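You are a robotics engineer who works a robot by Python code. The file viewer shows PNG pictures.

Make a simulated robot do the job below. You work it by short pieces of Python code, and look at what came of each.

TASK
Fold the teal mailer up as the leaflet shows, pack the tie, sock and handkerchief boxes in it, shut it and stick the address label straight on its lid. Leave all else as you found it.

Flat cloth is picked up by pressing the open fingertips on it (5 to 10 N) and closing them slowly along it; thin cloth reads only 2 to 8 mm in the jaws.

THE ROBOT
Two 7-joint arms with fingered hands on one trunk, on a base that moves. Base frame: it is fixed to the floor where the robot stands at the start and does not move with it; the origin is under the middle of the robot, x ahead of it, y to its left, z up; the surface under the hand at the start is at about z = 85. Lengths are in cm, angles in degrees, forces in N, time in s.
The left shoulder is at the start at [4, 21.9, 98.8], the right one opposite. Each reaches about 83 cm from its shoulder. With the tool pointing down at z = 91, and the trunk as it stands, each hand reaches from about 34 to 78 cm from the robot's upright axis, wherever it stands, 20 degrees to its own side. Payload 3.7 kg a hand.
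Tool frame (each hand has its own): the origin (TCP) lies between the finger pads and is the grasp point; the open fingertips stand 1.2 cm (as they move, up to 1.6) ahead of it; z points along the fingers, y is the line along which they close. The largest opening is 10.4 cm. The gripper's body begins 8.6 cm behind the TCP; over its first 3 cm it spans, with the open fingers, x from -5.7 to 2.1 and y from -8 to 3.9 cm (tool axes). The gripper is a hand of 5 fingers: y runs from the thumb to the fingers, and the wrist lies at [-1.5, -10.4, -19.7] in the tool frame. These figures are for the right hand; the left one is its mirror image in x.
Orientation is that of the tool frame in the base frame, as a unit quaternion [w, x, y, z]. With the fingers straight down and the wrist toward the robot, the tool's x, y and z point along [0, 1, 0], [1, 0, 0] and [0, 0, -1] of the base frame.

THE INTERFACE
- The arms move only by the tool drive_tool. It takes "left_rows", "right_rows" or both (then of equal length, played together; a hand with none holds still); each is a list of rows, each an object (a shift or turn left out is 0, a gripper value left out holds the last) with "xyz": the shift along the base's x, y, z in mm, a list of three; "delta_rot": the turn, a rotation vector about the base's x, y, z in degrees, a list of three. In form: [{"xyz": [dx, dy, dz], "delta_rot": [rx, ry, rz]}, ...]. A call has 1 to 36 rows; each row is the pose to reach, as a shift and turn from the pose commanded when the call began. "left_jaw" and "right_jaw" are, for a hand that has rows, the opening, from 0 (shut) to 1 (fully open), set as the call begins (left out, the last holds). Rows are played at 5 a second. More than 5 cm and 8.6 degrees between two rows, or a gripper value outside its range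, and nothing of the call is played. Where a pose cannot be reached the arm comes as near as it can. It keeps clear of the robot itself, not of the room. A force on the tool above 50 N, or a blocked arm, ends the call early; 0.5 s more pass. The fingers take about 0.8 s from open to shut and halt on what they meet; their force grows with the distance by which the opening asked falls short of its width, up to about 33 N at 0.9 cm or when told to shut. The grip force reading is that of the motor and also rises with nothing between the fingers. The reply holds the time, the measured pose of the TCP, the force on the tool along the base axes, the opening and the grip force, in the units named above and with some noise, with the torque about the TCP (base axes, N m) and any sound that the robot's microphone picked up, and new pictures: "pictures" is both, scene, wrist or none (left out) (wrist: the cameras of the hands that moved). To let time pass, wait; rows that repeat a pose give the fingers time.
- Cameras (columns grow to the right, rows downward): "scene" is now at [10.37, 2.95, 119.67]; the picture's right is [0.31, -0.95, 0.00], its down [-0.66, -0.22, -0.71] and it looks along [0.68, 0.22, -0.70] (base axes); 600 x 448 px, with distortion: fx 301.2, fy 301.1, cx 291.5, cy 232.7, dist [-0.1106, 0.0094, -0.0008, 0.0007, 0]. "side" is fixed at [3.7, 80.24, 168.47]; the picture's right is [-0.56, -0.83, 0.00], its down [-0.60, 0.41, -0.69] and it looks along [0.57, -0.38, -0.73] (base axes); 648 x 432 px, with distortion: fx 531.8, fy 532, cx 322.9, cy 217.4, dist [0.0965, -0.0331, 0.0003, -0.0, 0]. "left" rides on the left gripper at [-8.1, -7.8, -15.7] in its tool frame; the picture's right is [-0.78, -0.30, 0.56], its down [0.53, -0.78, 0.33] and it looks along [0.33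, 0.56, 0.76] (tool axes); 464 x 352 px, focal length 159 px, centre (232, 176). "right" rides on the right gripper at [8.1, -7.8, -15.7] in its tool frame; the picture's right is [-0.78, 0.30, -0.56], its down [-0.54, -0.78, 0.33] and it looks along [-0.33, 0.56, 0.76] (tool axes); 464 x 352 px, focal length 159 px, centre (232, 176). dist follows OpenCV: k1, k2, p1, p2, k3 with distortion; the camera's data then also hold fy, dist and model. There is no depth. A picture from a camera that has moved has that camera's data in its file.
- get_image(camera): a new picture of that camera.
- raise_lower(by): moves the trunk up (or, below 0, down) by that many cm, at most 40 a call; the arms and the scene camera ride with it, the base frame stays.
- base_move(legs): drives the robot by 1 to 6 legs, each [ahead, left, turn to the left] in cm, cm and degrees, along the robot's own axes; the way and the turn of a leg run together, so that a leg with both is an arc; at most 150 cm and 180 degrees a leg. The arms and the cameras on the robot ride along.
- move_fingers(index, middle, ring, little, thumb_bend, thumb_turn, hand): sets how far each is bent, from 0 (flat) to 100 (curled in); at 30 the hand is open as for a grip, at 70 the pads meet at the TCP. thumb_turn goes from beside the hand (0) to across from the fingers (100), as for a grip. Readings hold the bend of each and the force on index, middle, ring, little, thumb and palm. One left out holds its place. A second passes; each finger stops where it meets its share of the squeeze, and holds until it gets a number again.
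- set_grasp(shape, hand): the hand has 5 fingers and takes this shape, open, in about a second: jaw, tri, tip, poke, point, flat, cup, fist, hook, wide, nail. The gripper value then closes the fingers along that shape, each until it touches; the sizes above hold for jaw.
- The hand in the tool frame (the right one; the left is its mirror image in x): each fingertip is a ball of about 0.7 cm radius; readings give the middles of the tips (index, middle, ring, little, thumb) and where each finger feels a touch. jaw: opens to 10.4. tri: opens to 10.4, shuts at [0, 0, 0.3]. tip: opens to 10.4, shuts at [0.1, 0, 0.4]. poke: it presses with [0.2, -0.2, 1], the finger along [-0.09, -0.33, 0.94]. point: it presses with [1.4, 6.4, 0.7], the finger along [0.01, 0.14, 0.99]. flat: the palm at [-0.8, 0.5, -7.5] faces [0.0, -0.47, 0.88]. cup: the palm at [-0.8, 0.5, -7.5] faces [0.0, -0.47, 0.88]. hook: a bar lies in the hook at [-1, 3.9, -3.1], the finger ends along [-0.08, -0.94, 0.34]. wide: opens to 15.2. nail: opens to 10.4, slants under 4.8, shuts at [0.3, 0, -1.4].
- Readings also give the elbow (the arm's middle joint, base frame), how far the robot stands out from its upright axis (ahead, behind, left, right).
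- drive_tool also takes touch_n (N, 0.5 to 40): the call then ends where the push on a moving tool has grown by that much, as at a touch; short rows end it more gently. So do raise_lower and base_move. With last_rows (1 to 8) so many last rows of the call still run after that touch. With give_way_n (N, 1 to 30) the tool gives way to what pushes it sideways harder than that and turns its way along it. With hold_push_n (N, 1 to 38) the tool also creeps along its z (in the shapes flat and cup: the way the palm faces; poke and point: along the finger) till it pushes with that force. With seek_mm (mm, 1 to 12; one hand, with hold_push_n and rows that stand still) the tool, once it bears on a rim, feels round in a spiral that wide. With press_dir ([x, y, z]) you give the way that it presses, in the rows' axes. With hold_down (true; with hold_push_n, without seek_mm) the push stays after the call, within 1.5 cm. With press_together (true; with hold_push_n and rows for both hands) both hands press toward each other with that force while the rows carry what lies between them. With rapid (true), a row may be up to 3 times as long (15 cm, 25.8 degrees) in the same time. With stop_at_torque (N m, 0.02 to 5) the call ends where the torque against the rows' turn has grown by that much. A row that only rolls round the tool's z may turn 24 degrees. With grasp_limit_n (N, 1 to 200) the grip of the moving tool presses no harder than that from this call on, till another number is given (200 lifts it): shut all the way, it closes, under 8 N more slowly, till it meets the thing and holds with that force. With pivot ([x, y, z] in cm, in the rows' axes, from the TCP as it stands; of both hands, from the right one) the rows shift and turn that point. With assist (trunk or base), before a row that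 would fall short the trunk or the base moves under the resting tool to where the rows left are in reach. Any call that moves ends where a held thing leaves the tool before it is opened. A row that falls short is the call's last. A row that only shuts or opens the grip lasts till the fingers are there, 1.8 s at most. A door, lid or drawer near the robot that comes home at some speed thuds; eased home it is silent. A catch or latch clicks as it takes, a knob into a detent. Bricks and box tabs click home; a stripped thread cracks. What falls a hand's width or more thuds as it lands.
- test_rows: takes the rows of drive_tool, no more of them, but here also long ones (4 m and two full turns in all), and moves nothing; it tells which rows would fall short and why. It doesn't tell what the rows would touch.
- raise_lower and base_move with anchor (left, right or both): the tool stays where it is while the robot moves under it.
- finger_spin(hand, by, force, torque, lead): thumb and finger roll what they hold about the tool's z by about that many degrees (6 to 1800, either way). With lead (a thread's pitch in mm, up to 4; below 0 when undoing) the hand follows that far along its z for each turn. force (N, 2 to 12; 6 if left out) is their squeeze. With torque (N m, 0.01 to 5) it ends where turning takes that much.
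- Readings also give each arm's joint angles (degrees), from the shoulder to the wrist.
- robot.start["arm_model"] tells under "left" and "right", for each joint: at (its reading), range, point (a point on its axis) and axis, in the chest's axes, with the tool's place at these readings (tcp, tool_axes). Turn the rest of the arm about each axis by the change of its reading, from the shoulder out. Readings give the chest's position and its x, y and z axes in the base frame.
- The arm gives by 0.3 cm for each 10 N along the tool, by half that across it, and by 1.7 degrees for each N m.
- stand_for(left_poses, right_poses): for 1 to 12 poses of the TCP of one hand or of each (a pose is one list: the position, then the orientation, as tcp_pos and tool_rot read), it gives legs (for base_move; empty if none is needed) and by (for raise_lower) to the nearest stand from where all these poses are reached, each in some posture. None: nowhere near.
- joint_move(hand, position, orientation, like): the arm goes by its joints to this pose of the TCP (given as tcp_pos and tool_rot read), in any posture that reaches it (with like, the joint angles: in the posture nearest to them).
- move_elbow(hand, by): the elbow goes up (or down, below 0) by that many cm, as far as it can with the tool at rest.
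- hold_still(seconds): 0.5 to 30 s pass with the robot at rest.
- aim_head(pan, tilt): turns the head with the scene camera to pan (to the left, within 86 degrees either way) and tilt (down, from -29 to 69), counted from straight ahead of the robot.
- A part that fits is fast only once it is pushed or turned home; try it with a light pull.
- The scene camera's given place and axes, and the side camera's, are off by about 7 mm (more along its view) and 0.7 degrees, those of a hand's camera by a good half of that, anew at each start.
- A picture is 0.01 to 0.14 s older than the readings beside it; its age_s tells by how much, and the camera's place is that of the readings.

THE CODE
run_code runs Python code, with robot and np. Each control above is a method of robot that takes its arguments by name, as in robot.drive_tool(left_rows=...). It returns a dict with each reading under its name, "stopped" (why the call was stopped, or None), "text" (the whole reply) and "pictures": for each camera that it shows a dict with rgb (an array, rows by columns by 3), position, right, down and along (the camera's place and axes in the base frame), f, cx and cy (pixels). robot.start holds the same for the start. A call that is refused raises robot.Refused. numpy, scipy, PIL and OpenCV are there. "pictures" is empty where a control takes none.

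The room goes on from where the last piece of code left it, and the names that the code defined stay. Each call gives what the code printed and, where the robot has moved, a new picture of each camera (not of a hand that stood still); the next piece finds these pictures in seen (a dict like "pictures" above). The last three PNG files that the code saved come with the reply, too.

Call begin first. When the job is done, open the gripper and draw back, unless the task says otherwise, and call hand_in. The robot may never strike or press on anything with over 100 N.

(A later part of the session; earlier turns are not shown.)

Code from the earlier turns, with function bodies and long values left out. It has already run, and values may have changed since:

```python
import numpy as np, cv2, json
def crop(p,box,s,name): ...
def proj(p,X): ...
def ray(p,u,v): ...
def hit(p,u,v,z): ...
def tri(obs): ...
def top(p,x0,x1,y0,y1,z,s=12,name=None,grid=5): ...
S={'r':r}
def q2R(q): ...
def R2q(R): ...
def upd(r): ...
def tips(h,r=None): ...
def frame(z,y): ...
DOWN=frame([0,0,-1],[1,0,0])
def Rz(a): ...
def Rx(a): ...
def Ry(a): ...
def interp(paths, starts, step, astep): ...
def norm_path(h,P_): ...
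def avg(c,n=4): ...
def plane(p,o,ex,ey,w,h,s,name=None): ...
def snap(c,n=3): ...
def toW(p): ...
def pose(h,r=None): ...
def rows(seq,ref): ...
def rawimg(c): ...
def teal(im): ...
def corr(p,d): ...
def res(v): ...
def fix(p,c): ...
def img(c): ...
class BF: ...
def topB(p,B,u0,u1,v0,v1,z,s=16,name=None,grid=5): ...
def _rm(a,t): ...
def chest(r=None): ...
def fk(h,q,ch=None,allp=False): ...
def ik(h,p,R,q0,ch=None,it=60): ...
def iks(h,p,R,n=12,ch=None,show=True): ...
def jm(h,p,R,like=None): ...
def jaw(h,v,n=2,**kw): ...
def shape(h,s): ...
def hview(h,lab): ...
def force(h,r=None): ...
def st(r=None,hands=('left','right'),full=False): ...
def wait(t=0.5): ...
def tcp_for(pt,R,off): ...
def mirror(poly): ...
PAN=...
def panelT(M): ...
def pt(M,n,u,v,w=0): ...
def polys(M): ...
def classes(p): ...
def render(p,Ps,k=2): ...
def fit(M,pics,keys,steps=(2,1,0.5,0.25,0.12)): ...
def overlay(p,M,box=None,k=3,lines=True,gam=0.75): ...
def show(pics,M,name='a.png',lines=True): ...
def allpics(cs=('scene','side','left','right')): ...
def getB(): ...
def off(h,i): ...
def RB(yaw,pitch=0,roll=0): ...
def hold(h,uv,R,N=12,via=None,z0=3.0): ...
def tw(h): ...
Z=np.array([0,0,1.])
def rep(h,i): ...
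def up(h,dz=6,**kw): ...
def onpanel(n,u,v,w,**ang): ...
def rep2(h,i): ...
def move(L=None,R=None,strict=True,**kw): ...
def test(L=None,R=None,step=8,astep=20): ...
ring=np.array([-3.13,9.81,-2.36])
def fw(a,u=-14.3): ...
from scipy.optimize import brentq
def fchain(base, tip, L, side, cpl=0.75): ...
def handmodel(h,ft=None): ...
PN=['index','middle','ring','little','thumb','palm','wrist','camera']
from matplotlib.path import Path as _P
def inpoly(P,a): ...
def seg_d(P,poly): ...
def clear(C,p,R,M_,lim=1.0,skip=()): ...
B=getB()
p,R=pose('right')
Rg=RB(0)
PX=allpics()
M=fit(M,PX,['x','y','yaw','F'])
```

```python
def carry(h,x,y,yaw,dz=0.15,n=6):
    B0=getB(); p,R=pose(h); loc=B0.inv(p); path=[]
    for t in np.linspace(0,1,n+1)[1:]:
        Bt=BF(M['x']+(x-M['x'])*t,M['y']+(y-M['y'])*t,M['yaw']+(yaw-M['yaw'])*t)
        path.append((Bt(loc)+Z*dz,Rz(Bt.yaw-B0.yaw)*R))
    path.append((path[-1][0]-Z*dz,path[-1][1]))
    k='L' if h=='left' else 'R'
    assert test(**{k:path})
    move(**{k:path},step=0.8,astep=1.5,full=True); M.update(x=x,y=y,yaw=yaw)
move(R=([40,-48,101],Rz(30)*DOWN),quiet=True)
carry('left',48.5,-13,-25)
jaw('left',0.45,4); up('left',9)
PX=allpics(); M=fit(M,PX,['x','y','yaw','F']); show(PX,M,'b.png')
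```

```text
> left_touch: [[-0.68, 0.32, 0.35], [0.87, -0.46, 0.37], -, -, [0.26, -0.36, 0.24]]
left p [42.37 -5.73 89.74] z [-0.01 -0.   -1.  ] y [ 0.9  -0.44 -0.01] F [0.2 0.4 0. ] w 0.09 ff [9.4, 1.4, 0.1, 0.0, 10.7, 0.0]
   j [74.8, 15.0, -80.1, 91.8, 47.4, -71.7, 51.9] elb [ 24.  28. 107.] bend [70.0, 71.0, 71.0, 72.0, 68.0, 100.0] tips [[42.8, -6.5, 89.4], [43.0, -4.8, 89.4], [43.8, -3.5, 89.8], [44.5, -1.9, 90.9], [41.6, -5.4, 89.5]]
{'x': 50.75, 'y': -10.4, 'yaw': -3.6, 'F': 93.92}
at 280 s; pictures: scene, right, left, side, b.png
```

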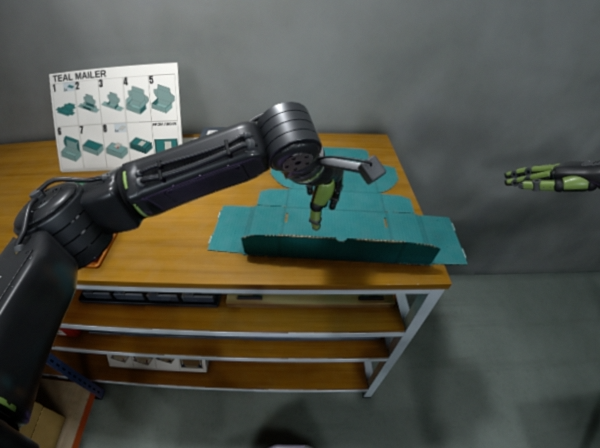

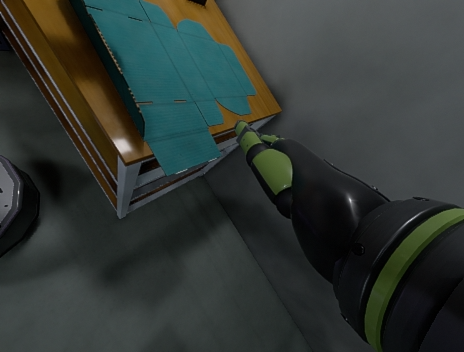

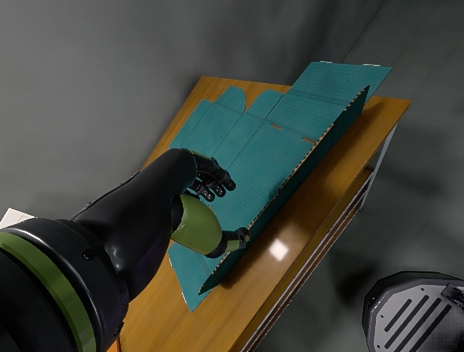

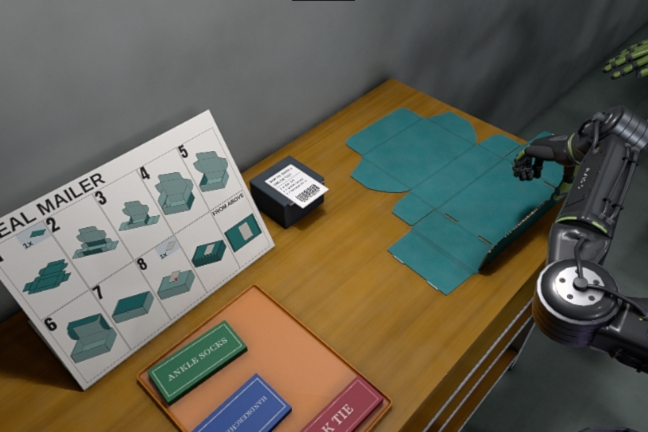

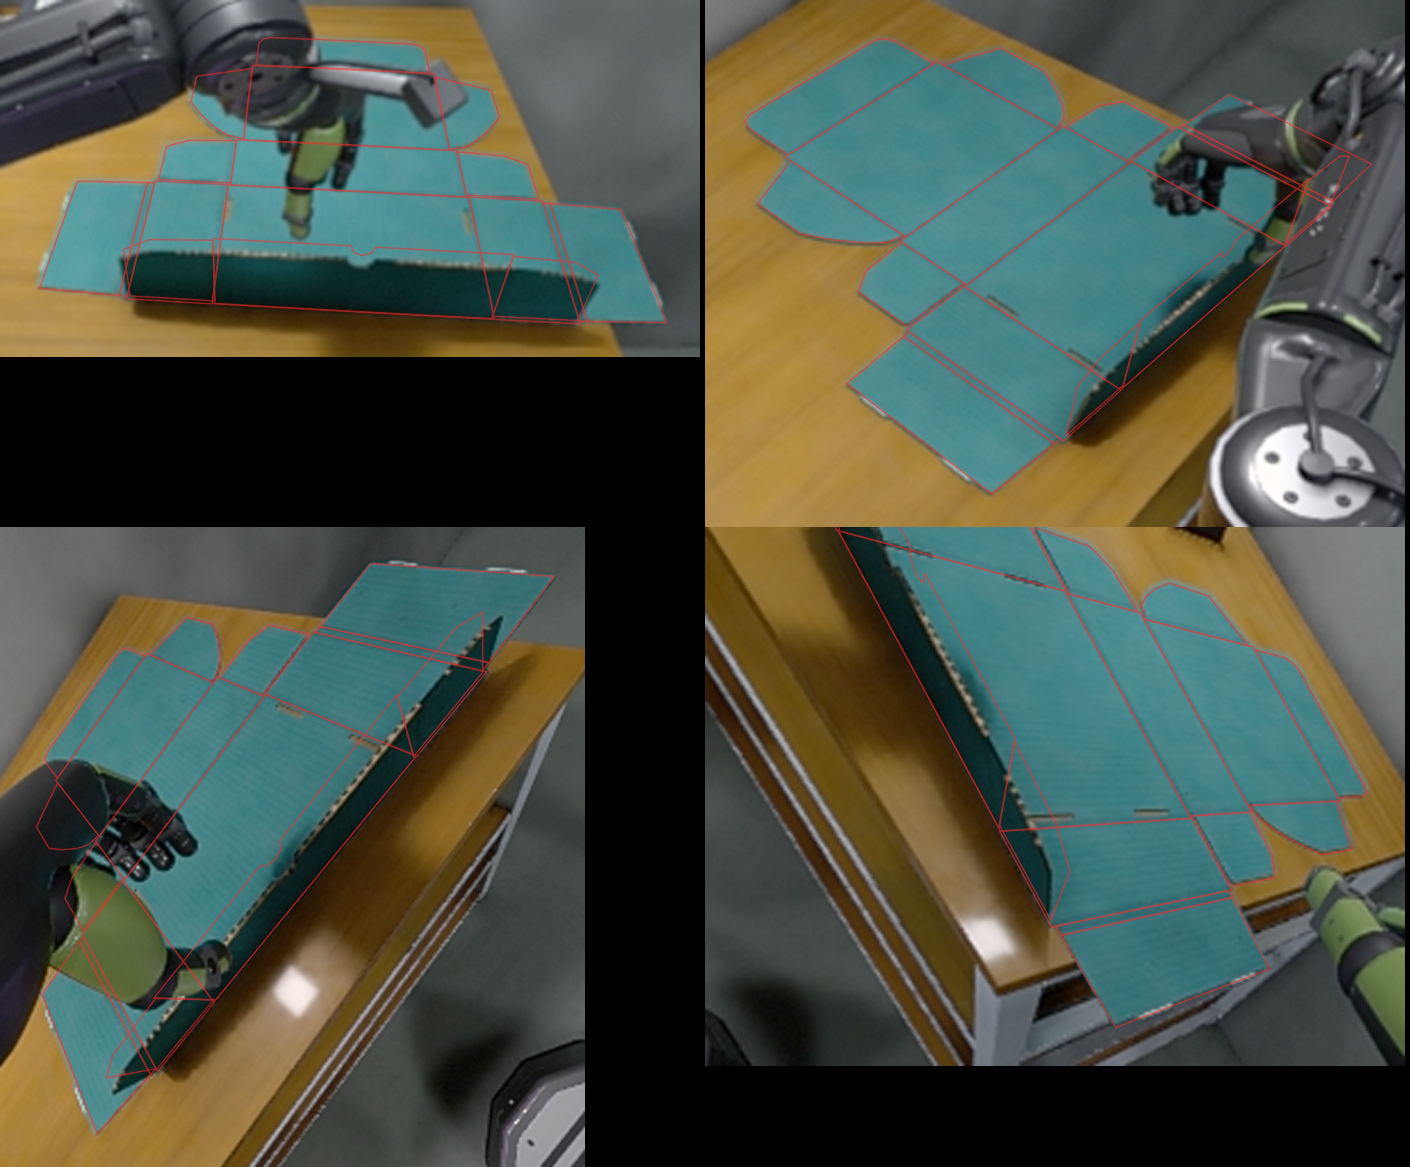

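```python
def edgefit(M,pics,keys,panels,span=8,st_=0.5):
    G=[]
    for p in pics:
        g=cv2.GaussianBlur(np.log(p['rgb'].astype(np.float32)+12),(0,0),0.7)
        G.append((cv2.Sobel(g,cv2.CV_32F,1,0)/8,cv2.Sobel(g,cv2.CV_32F,0,1)/8,cv2.dilate(classes(p)[0].astype(np.uint8),np.ones((5,5)))))
    E={}
    for n in panels:
        P_=np.array(PAN[n][3],float); a_=[];d_=[]
        for a,b in zip(P_,np.roll(P_,-1,0)):
            L=np.linalg.norm(b-a); k=max(1,int(L/0.4)); a_+=[a+(b-a)*(i+.5)/k for i in range(k)]; d_+=[(b-a)/L*0.2]*k
        E[n]=(np.c_[np.array(a_),np.zeros(len(a_))],np.c_[np.array(d_),np.zeros(len(a_))])
    def score(M):
        Ts=panelT(M); A=np.vstack([E[n][0]@Ts[n][0].T+Ts[n][1] for n in panels]); Dd=np.vstack([E[n][1]@Ts[n][0].T for n in panels]); s_=0
        for p,(gx,gy,te) in zip(pics,G):
            uv=proj(p,A); t=proj(p,A+Dd)-uv; t/=np.linalg.norm(t,axis=1)[:,None]+1e-9; u=uv[None,:,0].astype(np.float32); v=uv[None,:,1].astype(np.float32)
            a=cv2.remap(gx,u,v,cv2.INTER_LINEAR)[0]; b=cv2.remap(gy,u,v,cv2.INTER_LINEAR)[0]; m=cv2.remap(te,u,v,cv2.INTER_NEAREST)[0]
            s_+=(np.sqrt(np.minimum(np.linalg.norm(a*-t[:,1:]+b*t[:,:1],axis=1),0.5)+0.01)*m).sum()
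        return s_
    M=dict(M)
    for rep_ in range(2):
        for k in keys:
            sc_={'x':0.1,'y':0.1,'yaw':0.2}.get(k,1); c=M.get(k,0)+np.arange(-span,span+1e-6,st_)*sc_
            v=[score({**M,k:x}) for x in c]; M[k]=float(c[int(np.argmax(v))])
    print('edge',{k:round(M[k],1) for k in keys}); return M
M['F']=86; M=edgefit(M,PX,['F'],['F'])
p,R=pose('right'); move(R=([38,-30,103],Rz(25)*DOWN),L=([40,8,103],Rz(-10)*DOWN),quiet=True)
shape('right','poke')
r=upd(robot.base_move(legs=[[9,-13,0]])); print(r['robot x, y, heading']); st()
B=getB(); o=off('right',0); Rr=RB(35)
move(L=(B(-8.5,6,12),RB(-15)),R=(tcp_for(B(-6.3,-11,12),Rr,o),Rr),quiet=True)
print(clear(handmodel('right'),tcp_for(B(-6.3,-11,5),Rr,o),Rr,M))
PX=allpics(); M=fit(M,PX,['x','y','yaw']); show(PX,M,'b.png')
```

```text
edge {'F': 82.5}
[1.93, -12.59, 12.5]
left p [ 49.03  -4.89 103.24] z [ 0.    0.01 -1.  ] y [ 0.98 -0.17  0.  ] F [-1.1 -0.7 -0.3] w 4.66 ff [0.0, 0.0, 0.0, 0.0, 0.1, 0.1]
right p [ 46.66 -43.06 103.26] z [-0. -0. -1.] y [ 0.91  0.42 -0.  ] F [ 1.3 -0.8 -0.2] w 0.01 ff [0.0, 0.0, 0.1, 0.1, 0.1, 0.0]
['thumb/F -0.3', 'thumb/eFR 0.0']
{'x': 50.66, 'y': -10.4, 'yaw': -3.81}
at 288 s; pictures: scene, right, left, side, b.png
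```

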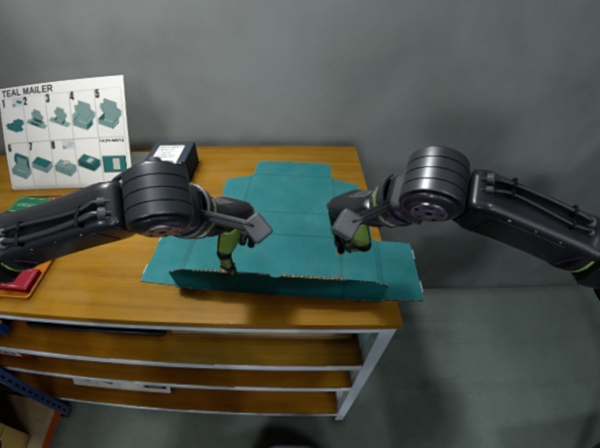

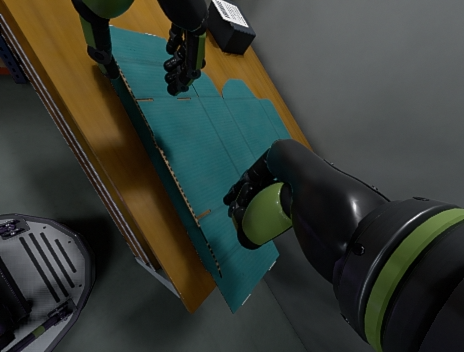

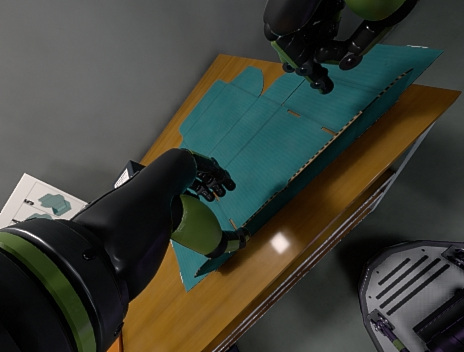

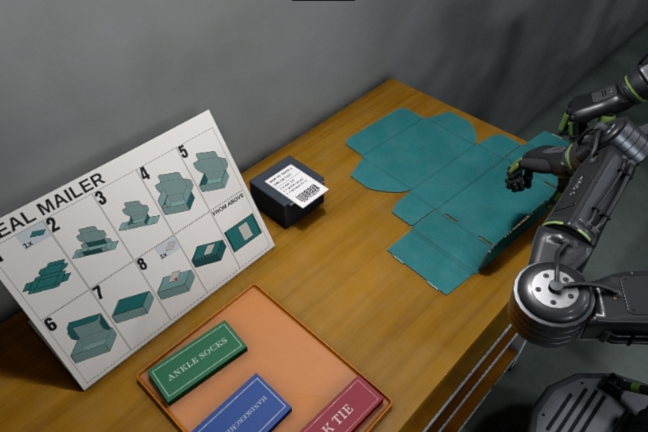

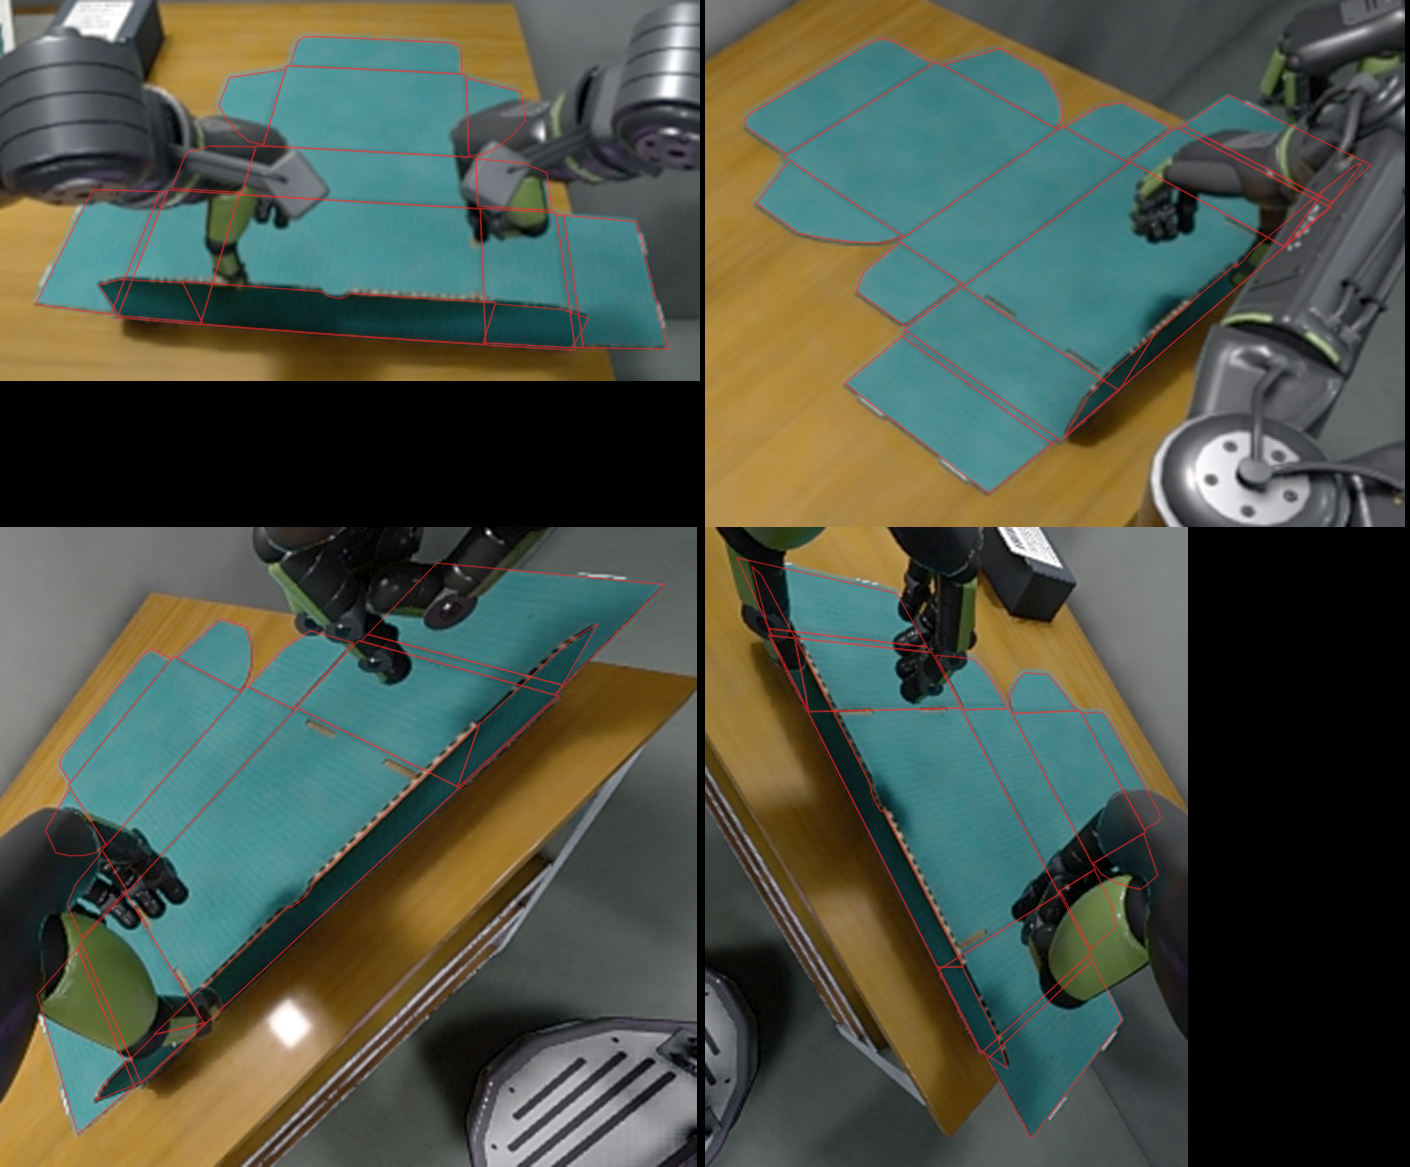

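```python
B=getB()
move(L=(B(-8.85,6,5.2),RB(-12)),R=(tcp_for(B(-6.8,-11,6.2),Rr,o),Rr),step=1.5,quiet=True)
jaw('left',0,6,grasp_limit_n=8)
pl,Rl=pose('left'); piv=pl.copy(); c0=B(-8.1,-11,6.2); da=-25-M['yaw']
As=np.linspace(0,da,6)
move(L=[(pl,Rz(a)*Rl) for a in As],R=[(tcp_for(piv+Rz(a).apply(c0-piv),Rz(a*.5)*Rr,o),Rz(a*.5)*Rr) for a in As],step=0.6,astep=2,full=True)
c=piv+Rz(da).apply(B.o-piv); M.update(x=float(c[0]),y=float(c[1]),yaw=-25)
jaw('left',0.45,4); up('right',7); up('left',8)
PX=allpics(); M=fit(M,PX,['x','y','yaw']); M=edgefit(M,PX,['F'],['F']); show(PX,M,'b.png')
```

```text
> left_touch: [[-0.71, 0.25, 0.3], [1.0, -0.19, 0.46], [2.59, -0.56, 0.09], -, [0.1, -0.28, 0.26]]
  > right_touch: [[0.72, -0.33, 0.35], -, -, -, -]
left p [42.31 -3.69 90.16] z [-0.   -0.01 -1.  ] y [ 0.8 -0.6  0. ] F [-0.2  0.1  0.3] w 0.05 ff [3.0, 2.7, 1.5, 0.1, 8.0, 0.1]
   j [69.7, 47.9, -77.8, 123.1, 54.0, -65.0, 40.6] elb [ 24.  31. 108.] bend [70.0, 71.0, 72.0, 72.0, 69.0, 100.0] tips [[42.5, -4.5, 89.8], [43.2, -3.0, 89.7], [43.9, -1.5, 90.1], [45.1, -0.4, 91.3], [41.6, -3.1, 89.9]]
right p [ 35.83 -19.6   91.63] z [ 0.  0. -1.] y [0.93 0.36 0.  ] F [ 1.  -0.   0.1] w 0.01 ff [0.6, 0.0, 0.1, 0.1, 0.1, 0.0]
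   j [68.2, 40.2, -77.5, 138.1, 41.8, -89.1, 70.7] elb [ 27. -54. 106.] bend [71.0, 93.0, 95.0, 96.0, 100.0, 100.0] tips [[35.8, -19.4, 91.3], [35.9, -20.6, 96.4], [36.0, -22.1, 97.1], [36.3, -23.4, 97.8], [35.4, -19.1, 95.7]]
{'x': 47.87, 'y': -12.97, 'yaw': -25}
edge {'F': 78.5}
at 301 s; pictures: scene, right, left, side, b.png
```

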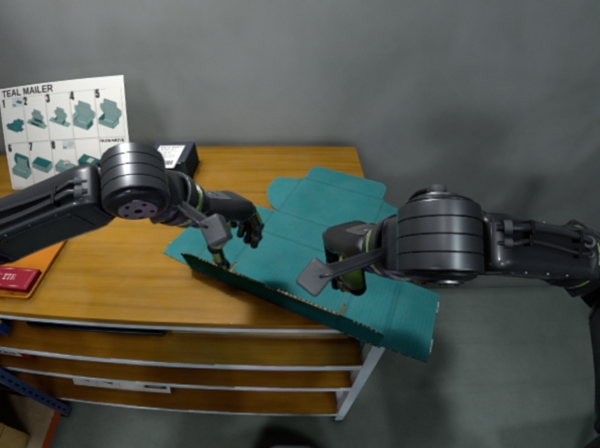

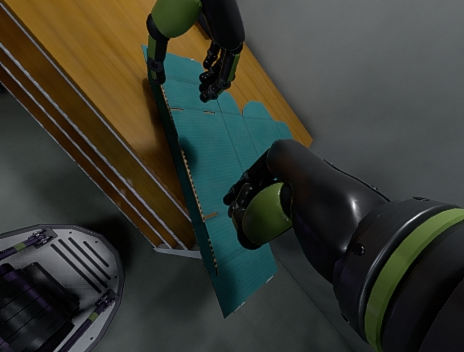

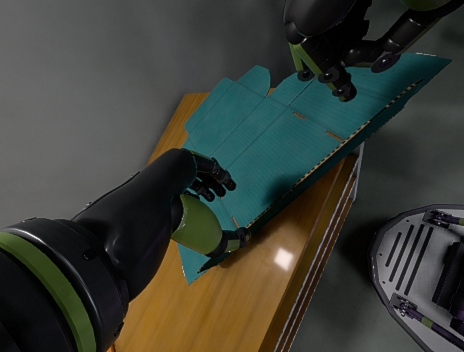

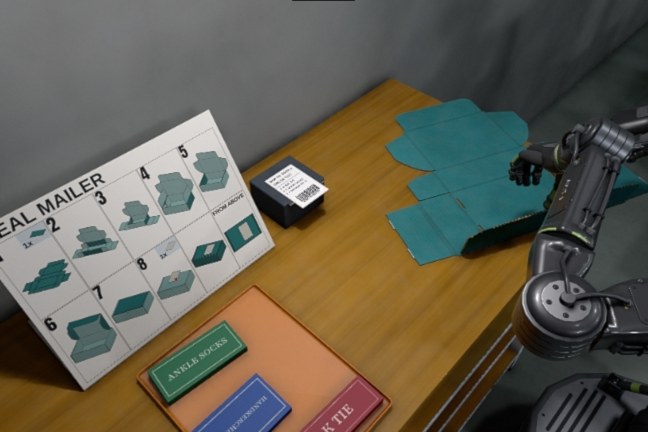

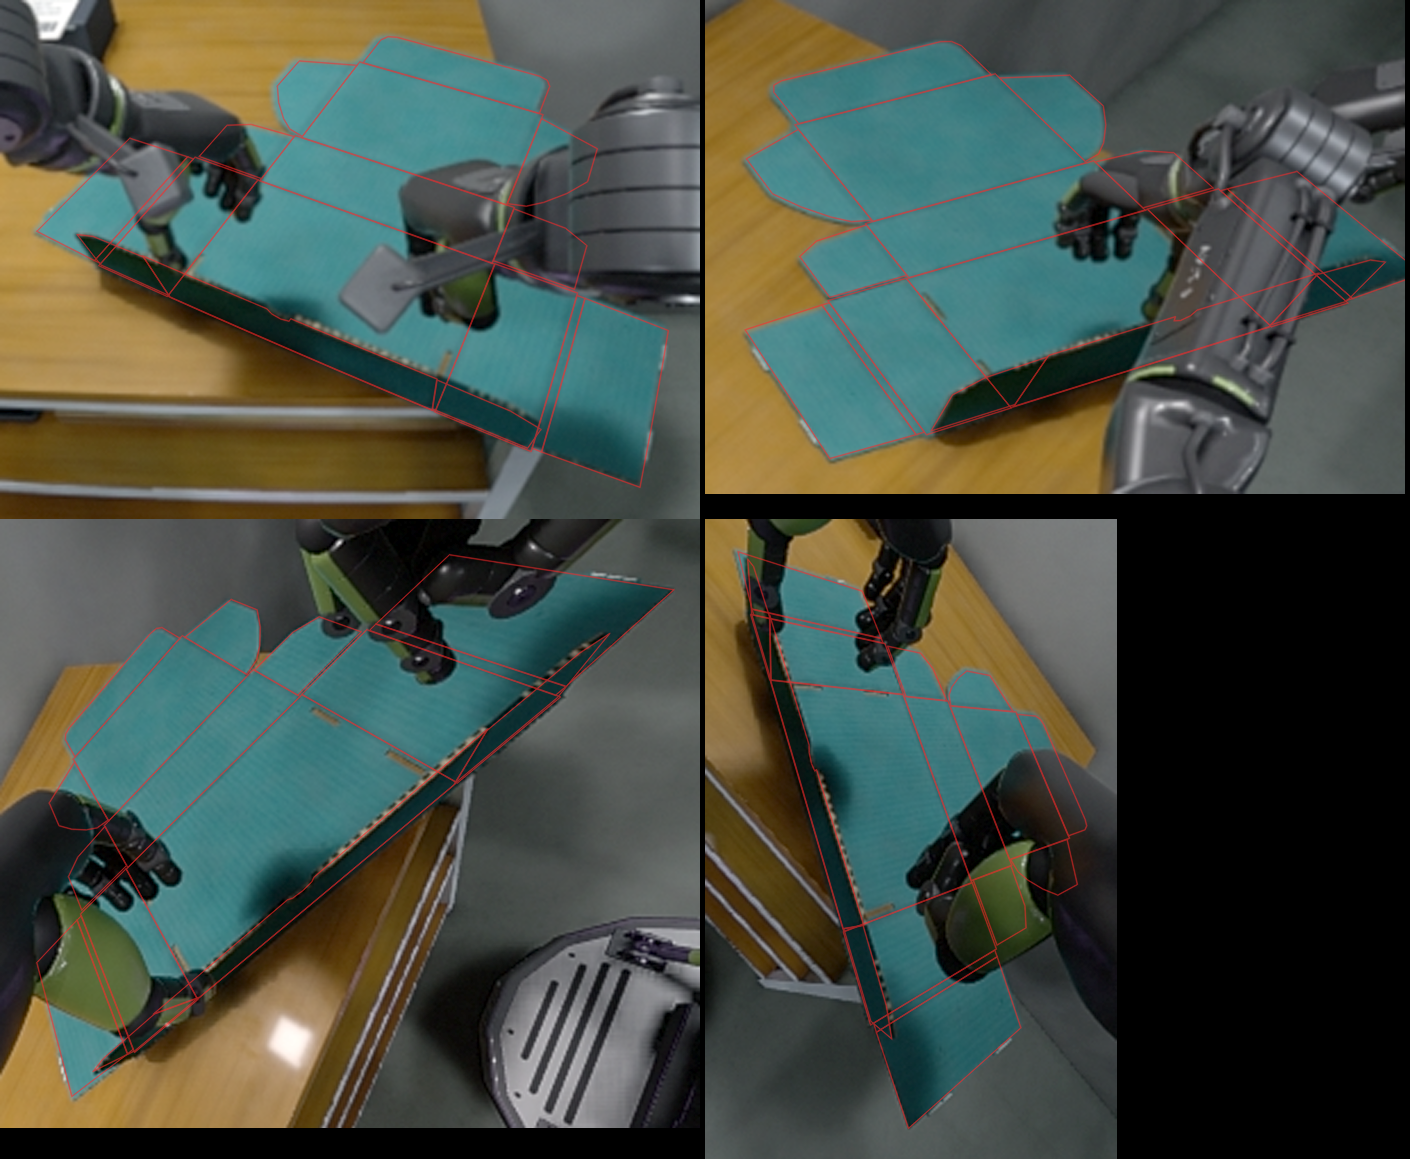

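```python
for i in range(4):
    wait(15); PX=allpics(); print(S['r']['time'],end=' '); M=edgefit(M,PX,['F'],['F','eFL','eFR'],span=8,st_=0.25)
def fingers(h,n=2,**kw):
    for i in range(n): r=upd(robot.move_fingers(hand=h,**kw))
    print(r[h+'_fingertips'],r[h+'_bend']); return r
move(R=([38,-45,103],Rz(25)*DOWN),quiet=True)
fingers('right',index=0,middle=100,ring=100,little=100,thumb_bend=100,thumb_turn=60)
```

```text
315.9 edge {'F': 78.5}
330.9 edge {'F': 78.5}
345.9 edge {'F': 78.5}
360.9 edge {'F': 78.5}
[[1.05, 7.38, -0.49], [-1.04, -0.62, -5.65], [-2.44, -0.92, -6.26], [-3.74, -1.02, -6.62], [2.34, 3.61, -3.5]] [20.0, 100.0, 100.0, 100.0, 100.0, 80.0]
at 366 s; pictures: scene, right, side
```

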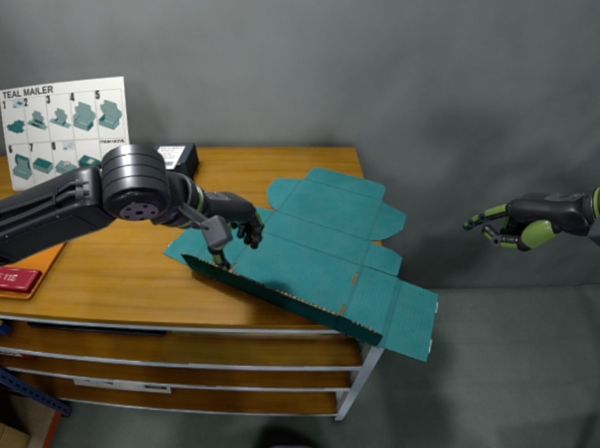

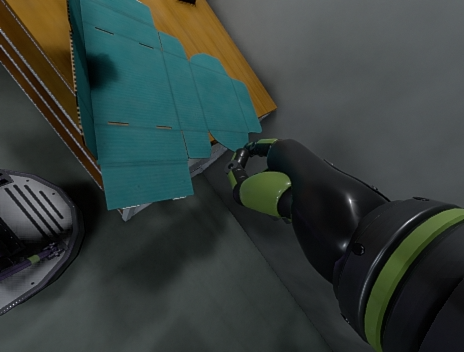

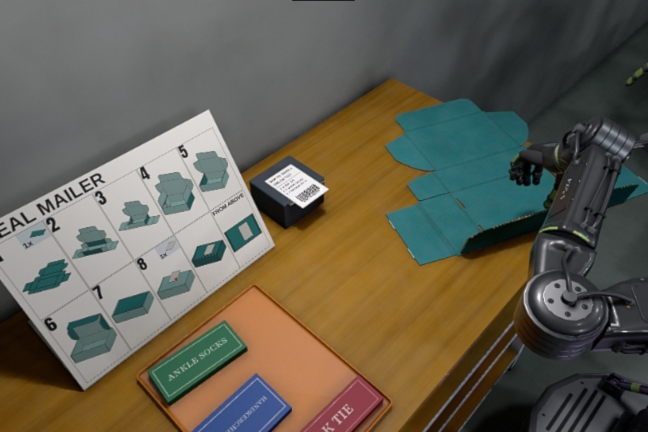

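```python
fingers('right',index=0,middle=100,ring=100,little=100,thumb_bend=100,thumb_turn=60)
move(L=([44,8,101],Rz(-45)*DOWN),quiet=True)
fingers('left',n=3,index=0,middle=0,ring=0,little=0,thumb_bend=70,thumb_turn=0)
B=getB(); CL=handmodel('left'); CR=handmodel('right')
for (u,v,yw,pi) in [(-1.5,6,-90,-5),(-1.5,8,-90,0),(-1,7,-80,0),(-1,8,-75,0)]:
    R=RB(yw,pi); p=tcp_for(B(u,v,0.9),R,off('left',1))
    q,e=ik('left',p,R,S['r']['left_joint angles']); print((u,v,yw,pi),q.round(0),round(e,1))
    for K in (120,135): print('  ',K,clear(CL,p,R,{**M,'K':K,'lid':15},0.6,skip=('base',)))
oi_=off('right',0)
def kp(a,u=24,v=-13.2,lid=None):
    lid=np.interp(a,[0,30],[0,14]) if lid is None else lid
    R=RB(np.interp(a,[0,60,130],[70,78,80]),np.interp(a,[0,60,130],[42,30,15]))
    return (tcp_for(onpanel('lid',u,v,-0.9,K=a,lid=lid),R,oi_),R)
q=S['r']['right_joint angles']
for a in (-8,0,20,45,70,90,110,130):
    p,R=kp(a); q,e=ik('right',p,R,q); print(a,q.round(0),round(e,1),fk('right',q,None,True)[2][[3,5]].round(0).tolist(),clear(CR,p,R,{**M,'K':max(a,0),'lid':np.interp(a,[0,30],[0,14])},1.0))
```

```text
[[1.18, 9.55, -2.51], [-1.04, -0.62, -5.65], [-2.44, -0.92, -6.26], [-3.74, -1.02, -6.62], [2.34, 3.61, -3.5]] [1.0, 100.0, 100.0, 100.0, 100.0, 81.0]
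[[-1.02, 8.27, -1.13], [1.06, 9.44, -1.12], [3.2, 8.69, -1.57], [4.4, 4.72, -1.39], [-1.73, -0.9, 0.29]] [12.0, 9.0, 10.0, 40.0, 79.0, 92.0]
(-1.5, 6, -90, -5) [ 72.  28. -73.  59. 104. -87. -87.] 0.0
   120 ['little/lid -0.2', 'palm/lid -0.3', 'thumb/oL -0.6', 'little/dL -0.8', 'palm/dL -1.5', 'wrist/dL -1.2', 'thumb/table -0.4']
   135 ['little/K -0.3', 'index/lid -0.3', 'middle/lid -0.8', 'ring/lid -0.8', 'little/lid -0.8', 'palm/lid -1.1', 'little/eKL 0.3', 'thumb/oL -0.6', 'index/dL -0.3', 'middle/dL -0.5', 'ring/dL 0.1', 'little/dL -0.8', 'thumb/dL -1.4', 'palm/dL -1.3', 'thumb/table -0.4']
(-1.5, 8, -90, 0) [ 70.  26. -69.  50. 106. -91. -95.] 0.0
   120 ['little/oL 0.1', 'thumb/oL -0.8', 'thumb/sL 0.5', 'little/dL -0.4', 'palm/dL -1.1', 'thumb/table -1.3']
   135 ['middle/lid 0.5', 'ring/lid 0.0', 'little/eKL -0.1', 'little/oL 0.1', 'thumb/oL -0.8', 'thumb/sL 0.5', 'index/dL 0.1', 'middle/dL -0.7', 'ring/dL -0.8', 'little/dL -0.4', 'thumb/dL 0.4', 'palm/dL -1.5', 'thumb/table -1.3']
(-1, 7, -80, 0) [ 66.  33. -66.  64. 104. -83. -80.] 0.0
   120 ['little/oL 0.2', 'thumb/oL -0.8', 'little/dL 0.1', 'palm/dL -0.8', 'wrist/dL 0.1', 'thumb/table -1.3']
   135 ['middle/lid 0.1', 'ring/lid -0.3', 'palm/lid 0.2', 'little/eKL 0.5', 'little/oL 0.2', 'thumb/oL -0.8', 'index/dL 0.4', 'middle/dL -0.5', 'ring/dL -0.9', 'little/dL -0.7', 'thumb/dL -0.6', 'palm/dL -1.5', 'thumb/table -1.3']
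(-1, 8, -75, 0) [ 64.  36. -64.  68. 103. -81. -75.] 0.0
   120 ['little/oL 0.1', 'thumb/oL -0.8', 'palm/dL -0.1', 'thumb/table -1.3']
   135 ['ring/lid 0.5', 'little/oL 0.1', 'thumb/oL -0.8', 'middle/dL -0.2', 'ring/dL -0.9', 'little/dL -0.9', 'thumb/dL 0.2', 'palm/dL -1.5', 'thumb/table -1.3']
-8 [  35.   18.   11.   35.   94.  -65. -104.] 0.0 [[22.0, -45.0, 92.0], [47.0, -55.0, 81.0]] []
0 [ 34.  17.  15.  42.  88. -66. -98.] 0.0 [[21.0, -45.0, 91.0], [47.0, -56.0, 84.0]] ['index/lid 0.9', 'index/dR -0.9']
20 [ 30.  23.   5.  62.  88. -66. -77.] 0.0 [[19.0, -48.0, 91.0], [47.0, -56.0, 92.0]] ['index/lid 0.9', 'index/dR -0.9']
45 [ 27.  34.  -3.  82.  89. -65. -57.] 0.0 [[17.0, -53.0, 93.0], [45.0, -55.0, 101.0]] ['index/lid 0.9', 'index/dR -0.8', 'thumb/dR 0.1']
70 [ 23.  45.  -7. 100.  91. -63. -42.] 0.0 [[14.0, -57.0, 96.0], [40.0, -52.0, 106.0]] ['index/lid 0.9', 'index/dR -0.9', 'thumb/dR 0.4']
90 [ 18.  54. -10. 113.  90. -59. -30.] 0.0 [[11.0, -60.0, 98.0], [36.0, -50.0, 109.0]] ['index/lid 0.9', 'index/dR -0.2', 'thumb/dR 0.7']
110 [ 13.  62. -11. 125.  86. -54. -20.] 0.0 [[8.0, -63.0, 101.0], [32.0, -47.0, 109.0]] ['index/lid 0.9', 'index/dR -0.0', 'thumb/dR 0.6']
130 [  9.  68. -16. 133.  79. -49. -12.] 0.0 [[7.0, -64.0, 104.0], [28.0, -45.0, 108.0]] ['index/lid 0.9', 'index/dR -0.0', 'thumb/dR 0.0']
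at 374 s; pictures: scene, right, left, side
```

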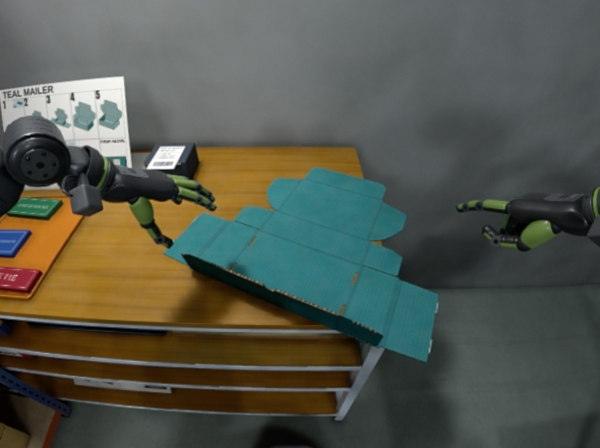

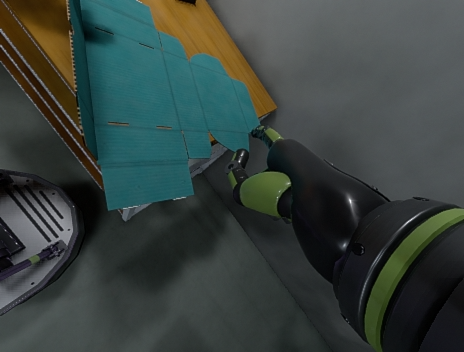

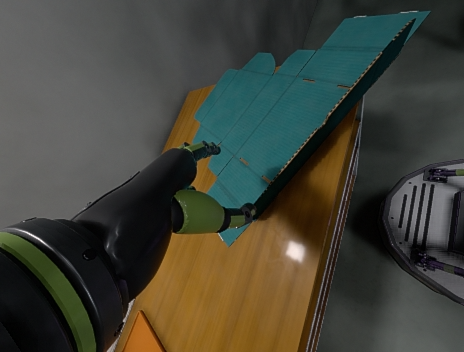

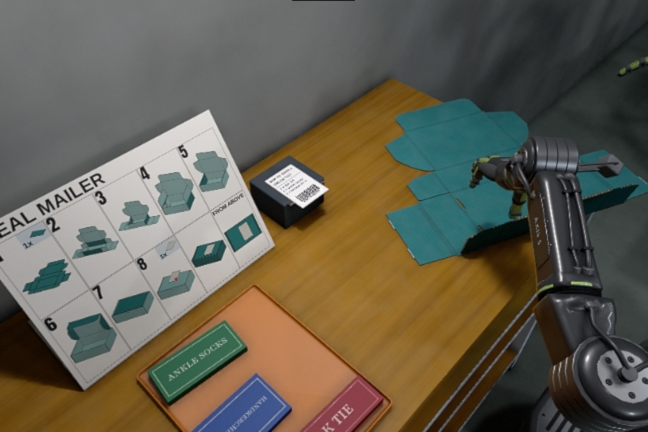

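```python
shape('left','jaw'); jaw('left',0,8,grasp_limit_n=200)
def kp(a,u=24.5,v=-13.2,lid=None):
    lid=np.interp(a,[0,30],[0,14]) if lid is None else lid
    R=RB(np.interp(a,[0,60,130],[76,80,84]),np.interp(a,[0,60,130],[42,30,18]))
    return (tcp_for(onpanel('lid',u,v,-0.9,K=a,lid=lid),R,oi_),R)
def chk(h,path,M_=None,lim=1.0,skip=(),C=None,start=None,Ms=None):
    C=handmodel(h) if C is None else C; cur=start or pose(h); 
    for j,w in enumerate(path):
        seq=interp({h:[w]},{h:cur},1.0,4)[h]; worst={}
        for i,(p,R) in enumerate(seq):
            Mx=M_ or M
            if Ms: 
                t=(i+1)/len(seq); a=Ms[max(j-1,0)]; b=Ms[j]; Mx={**Mx,**{k:a.get(k,Mx.get(k,0))*(1-t)+b[k]*t for k in b}}
            for s_ in clear(C,p,R,Mx,lim,skip):
                k,v=s_.split(); worst[k]=min(worst.get(k,9),float(v))
        if worst: print('  seg',j,worst)
        cur=w
p0,R0=kp(-8); vB=B.R.apply([0,1,0]); uB=B.R.apply([1,0,0])
app=[(p0-vB*9+Z*14,R0),(p0-vB*9,R0),(p0,R0)]
chk('right',app,lim=2); print(test(R=app))
As=[0,10,20,35,50,65,80]
chk('right',[kp(a) for a in As],start=(p0,R0),Ms=[{'K':a,'lid':np.interp(a,[0,30],[0,14])} for a in As],lim=2,skip=('lid',))
R=RB(-70); p=tcp_for(B(-1,0,0.9),R,off('left',0)); print(ik('left',p,R,S['r']['left_joint angles']),clear(handmodel('left'),p,R,{**M,'K':80,'lid':15},2))
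```

```text
seg 2 {'index/dR': 1.3}
right hand would fall short: row 6, 7, 8 (row 6: the arm is stretched; short by 3.2 cm and 0.0 degrees; the last pose is in reach with the trunk moved by -15.0 cm; with assist the robot looks for a place from which the rows are in reach)
right fingertips at the last pose, as now bent (base frame): [[70.6, -20.6, 82.0], [68.1, -30.3, 77.5], [69.2, -31.4, 77.7], [70.1, -32.3, 78.0], [67.2, -24.6, 78.7]]
False
  seg 0 {'index/dR': -0.9}
  seg 1 {'index/dR': -0.9}
  seg 2 {'index/dR': -0.9, 'palm/dR': 2.0, 'thumb/dR': 1.4}
  seg 3 {'index/dR': -0.9, 'thumb/dR': 0.3}
  seg 4 {'index/dR': -0.9, 'thumb/dR': -0.2}
  seg 5 {'index/dR': -0.9, 'thumb/dR': -0.2, 'palm/dR': 2.0}
  seg 6 {'index/dR': -0.9, 'thumb/dR': 0.1, 'palm/dR': 1.8, 'middle/dR': 2.0}
(array([ 65.08,  23.47, -68.54,  80.34,  92.  , -69.69, -47.17]), np.float64(4.695253314445646e-14)) ['index/base -0.1', 'middle/base -0.1', 'ring/base 0.3', 'little/base 1.6', 'thumb/base 0.1', 'index/table 0.1']
at 382 s; pictures: scene, left, side
```

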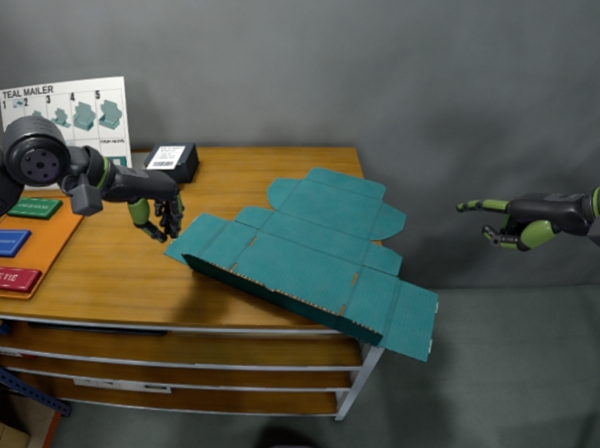

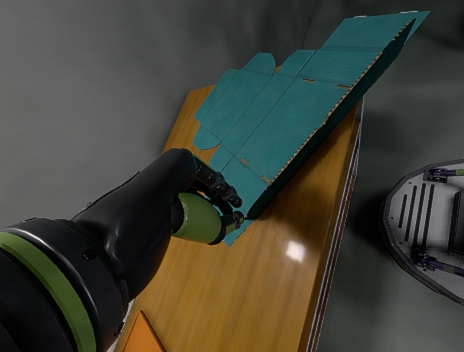

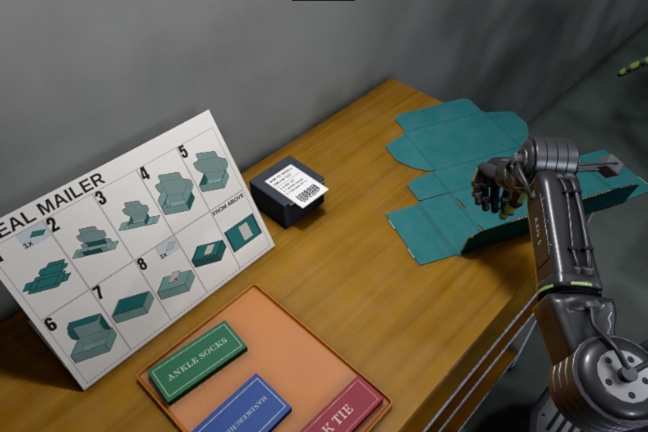

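```python
move(L=([46,4,110],Rz(-60)*DOWN),R=([40,-45,108],Rz(35)*DOWN),quiet=True)
upd(robot.raise_lower(by=-7)); r=upd(robot.base_move(legs=[[0,-6,0]])); print(r['robot x, y, heading'],r['chest position'])
PX=allpics(); M=fit(M,PX,['x','y','yaw']); B=getB()
p0,R0=kp(-8); app=[(p0-vB*8+Z*14,R0),(p0-vB*8,R0),(p0,R0)]
As=[0,10,20,35,50,65,80]
ok=test(R=app+[kp(a) for a in As]); print(ok)
if ok:
    hold('left',(-1,0),RB(-65),N=18,via=[(B(-1,0,14),RB(-65))])
    chk('right',app,lim=2)
    move(R=app,step=2,full=True)
```

```text
[2.64, -18.54, 12.0] [3.09, -18.8, 108.53]
{'x': 47.91, 'y': -12.97, 'yaw': -24.5}
True
  > left_still pressing with: 18
left p [ 47.44 -12.07  86.46] z [ 0.   -0.02 -1.  ] y [ 0.01 -1.    0.02] F [-0.4 -0.  15.2] w 0.01 ff [0.0, 0.0, 0.0, 0.0, 0.0, 0.1]
   j [71.6, 34.8, -67.5, 89.3, 98.8, -71.6, -41.1] elb [ 29.  20. 101.] bend [71.0, 72.0, 71.0, 71.0, 75.0, 100.0] tips [[46.8, -12.5, 86.1], [48.7, -11.8, 86.2], [50.3, -12.5, 86.4], [51.7, -12.6, 87.7], [47.5, -12.4, 86.5]]
  seg 1 {'index/dR': 1.7}
  seg 2 {'index/dR': 1.3}
  > left_still pressing with: 18
right p [ 62.28 -39.94  73.73] z [ 0.42  0.52 -0.74] y [0.47 0.58 0.67] F [-0.1 -0.2  0. ] w 4.69 ff [0.0, 0.0, 0.0, 0.0, 0.0, 0.0]
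   j [41.5, 33.1, -39.7, 49.0, 135.8, -47.6, -97.4] elb [ 22. -57.  90.] bend [1.0, 100.0, 100.0, 100.0, 100.0, 81.0] tips [[64.8, -35.0, 82.0], [60.3, -44.0, 77.6], [61.1, -45.3, 77.8], [61.9, -46.3, 78.0], [60.7, -38.2, 78.7]]
at 399 s; pictures: scene, right, left, side
```

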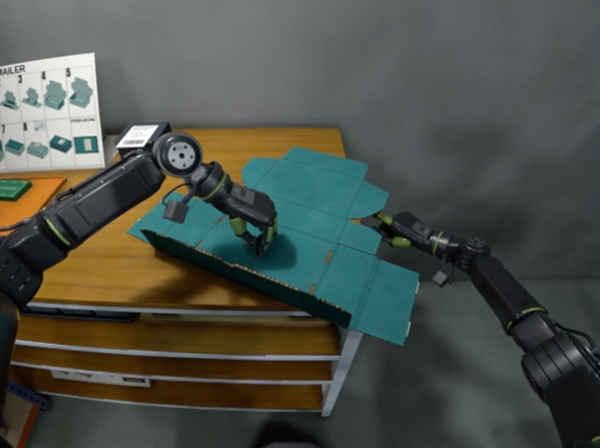

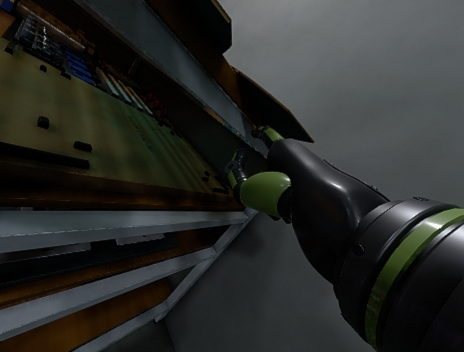

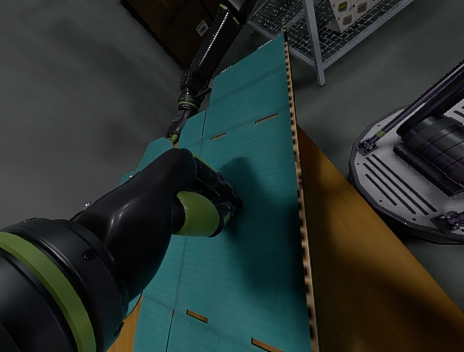

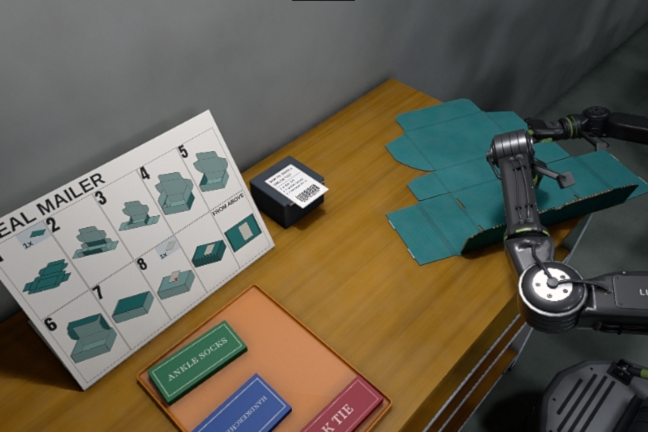

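```python
for a in (2,12,25,38,50):
    move(R=kp(a),step=1,settle=3,quiet=True); rep2('right',0)
PX=allpics(); M.update(K=50,lid=12,dR=10); M=fit(M,PX,['x','y','yaw','K','lid','tuck','dR','dL']); show(PX,M,'b.png')
```

```text
[ 24.47 -13.14  -0.18] F [ 0.  -0.2 -0.2] [0.7, 0.1, 0.1, 0.0, 0.0, 0.0] None []
[ 24.06 -12.98   3.68] F [ 0.7  0.  -1.6] [1.7, 0.0, 0.0, 0.1, 0.1, 0.1] None []
[ 22.31 -13.12   7.36] F [ 1.2 -0.4 -1.7] [2.2, 0.1, 0.0, 0.0, 0.0, 0.1] None []
[ 20.01 -13.15  11.13] F [ 1.4 -0.4 -1.5] [2.3, 0.0, 0.0, 0.0, 0.1, 0.0] None []
[ 18.66 -13.32  13.77] F [ 1.5 -0.7 -0.8] [1.8, 0.0, 0.1, 0.0, 0.0, 0.0] None []
{'x': 47.91, 'y': -13.21, 'yaw': -24.9, 'K': 50, 'lid': 10.0, 'tuck': -2.0, 'dR': 15.48, 'dL': 8.48}
at 410 s; pictures: scene, right, side, b.png
```

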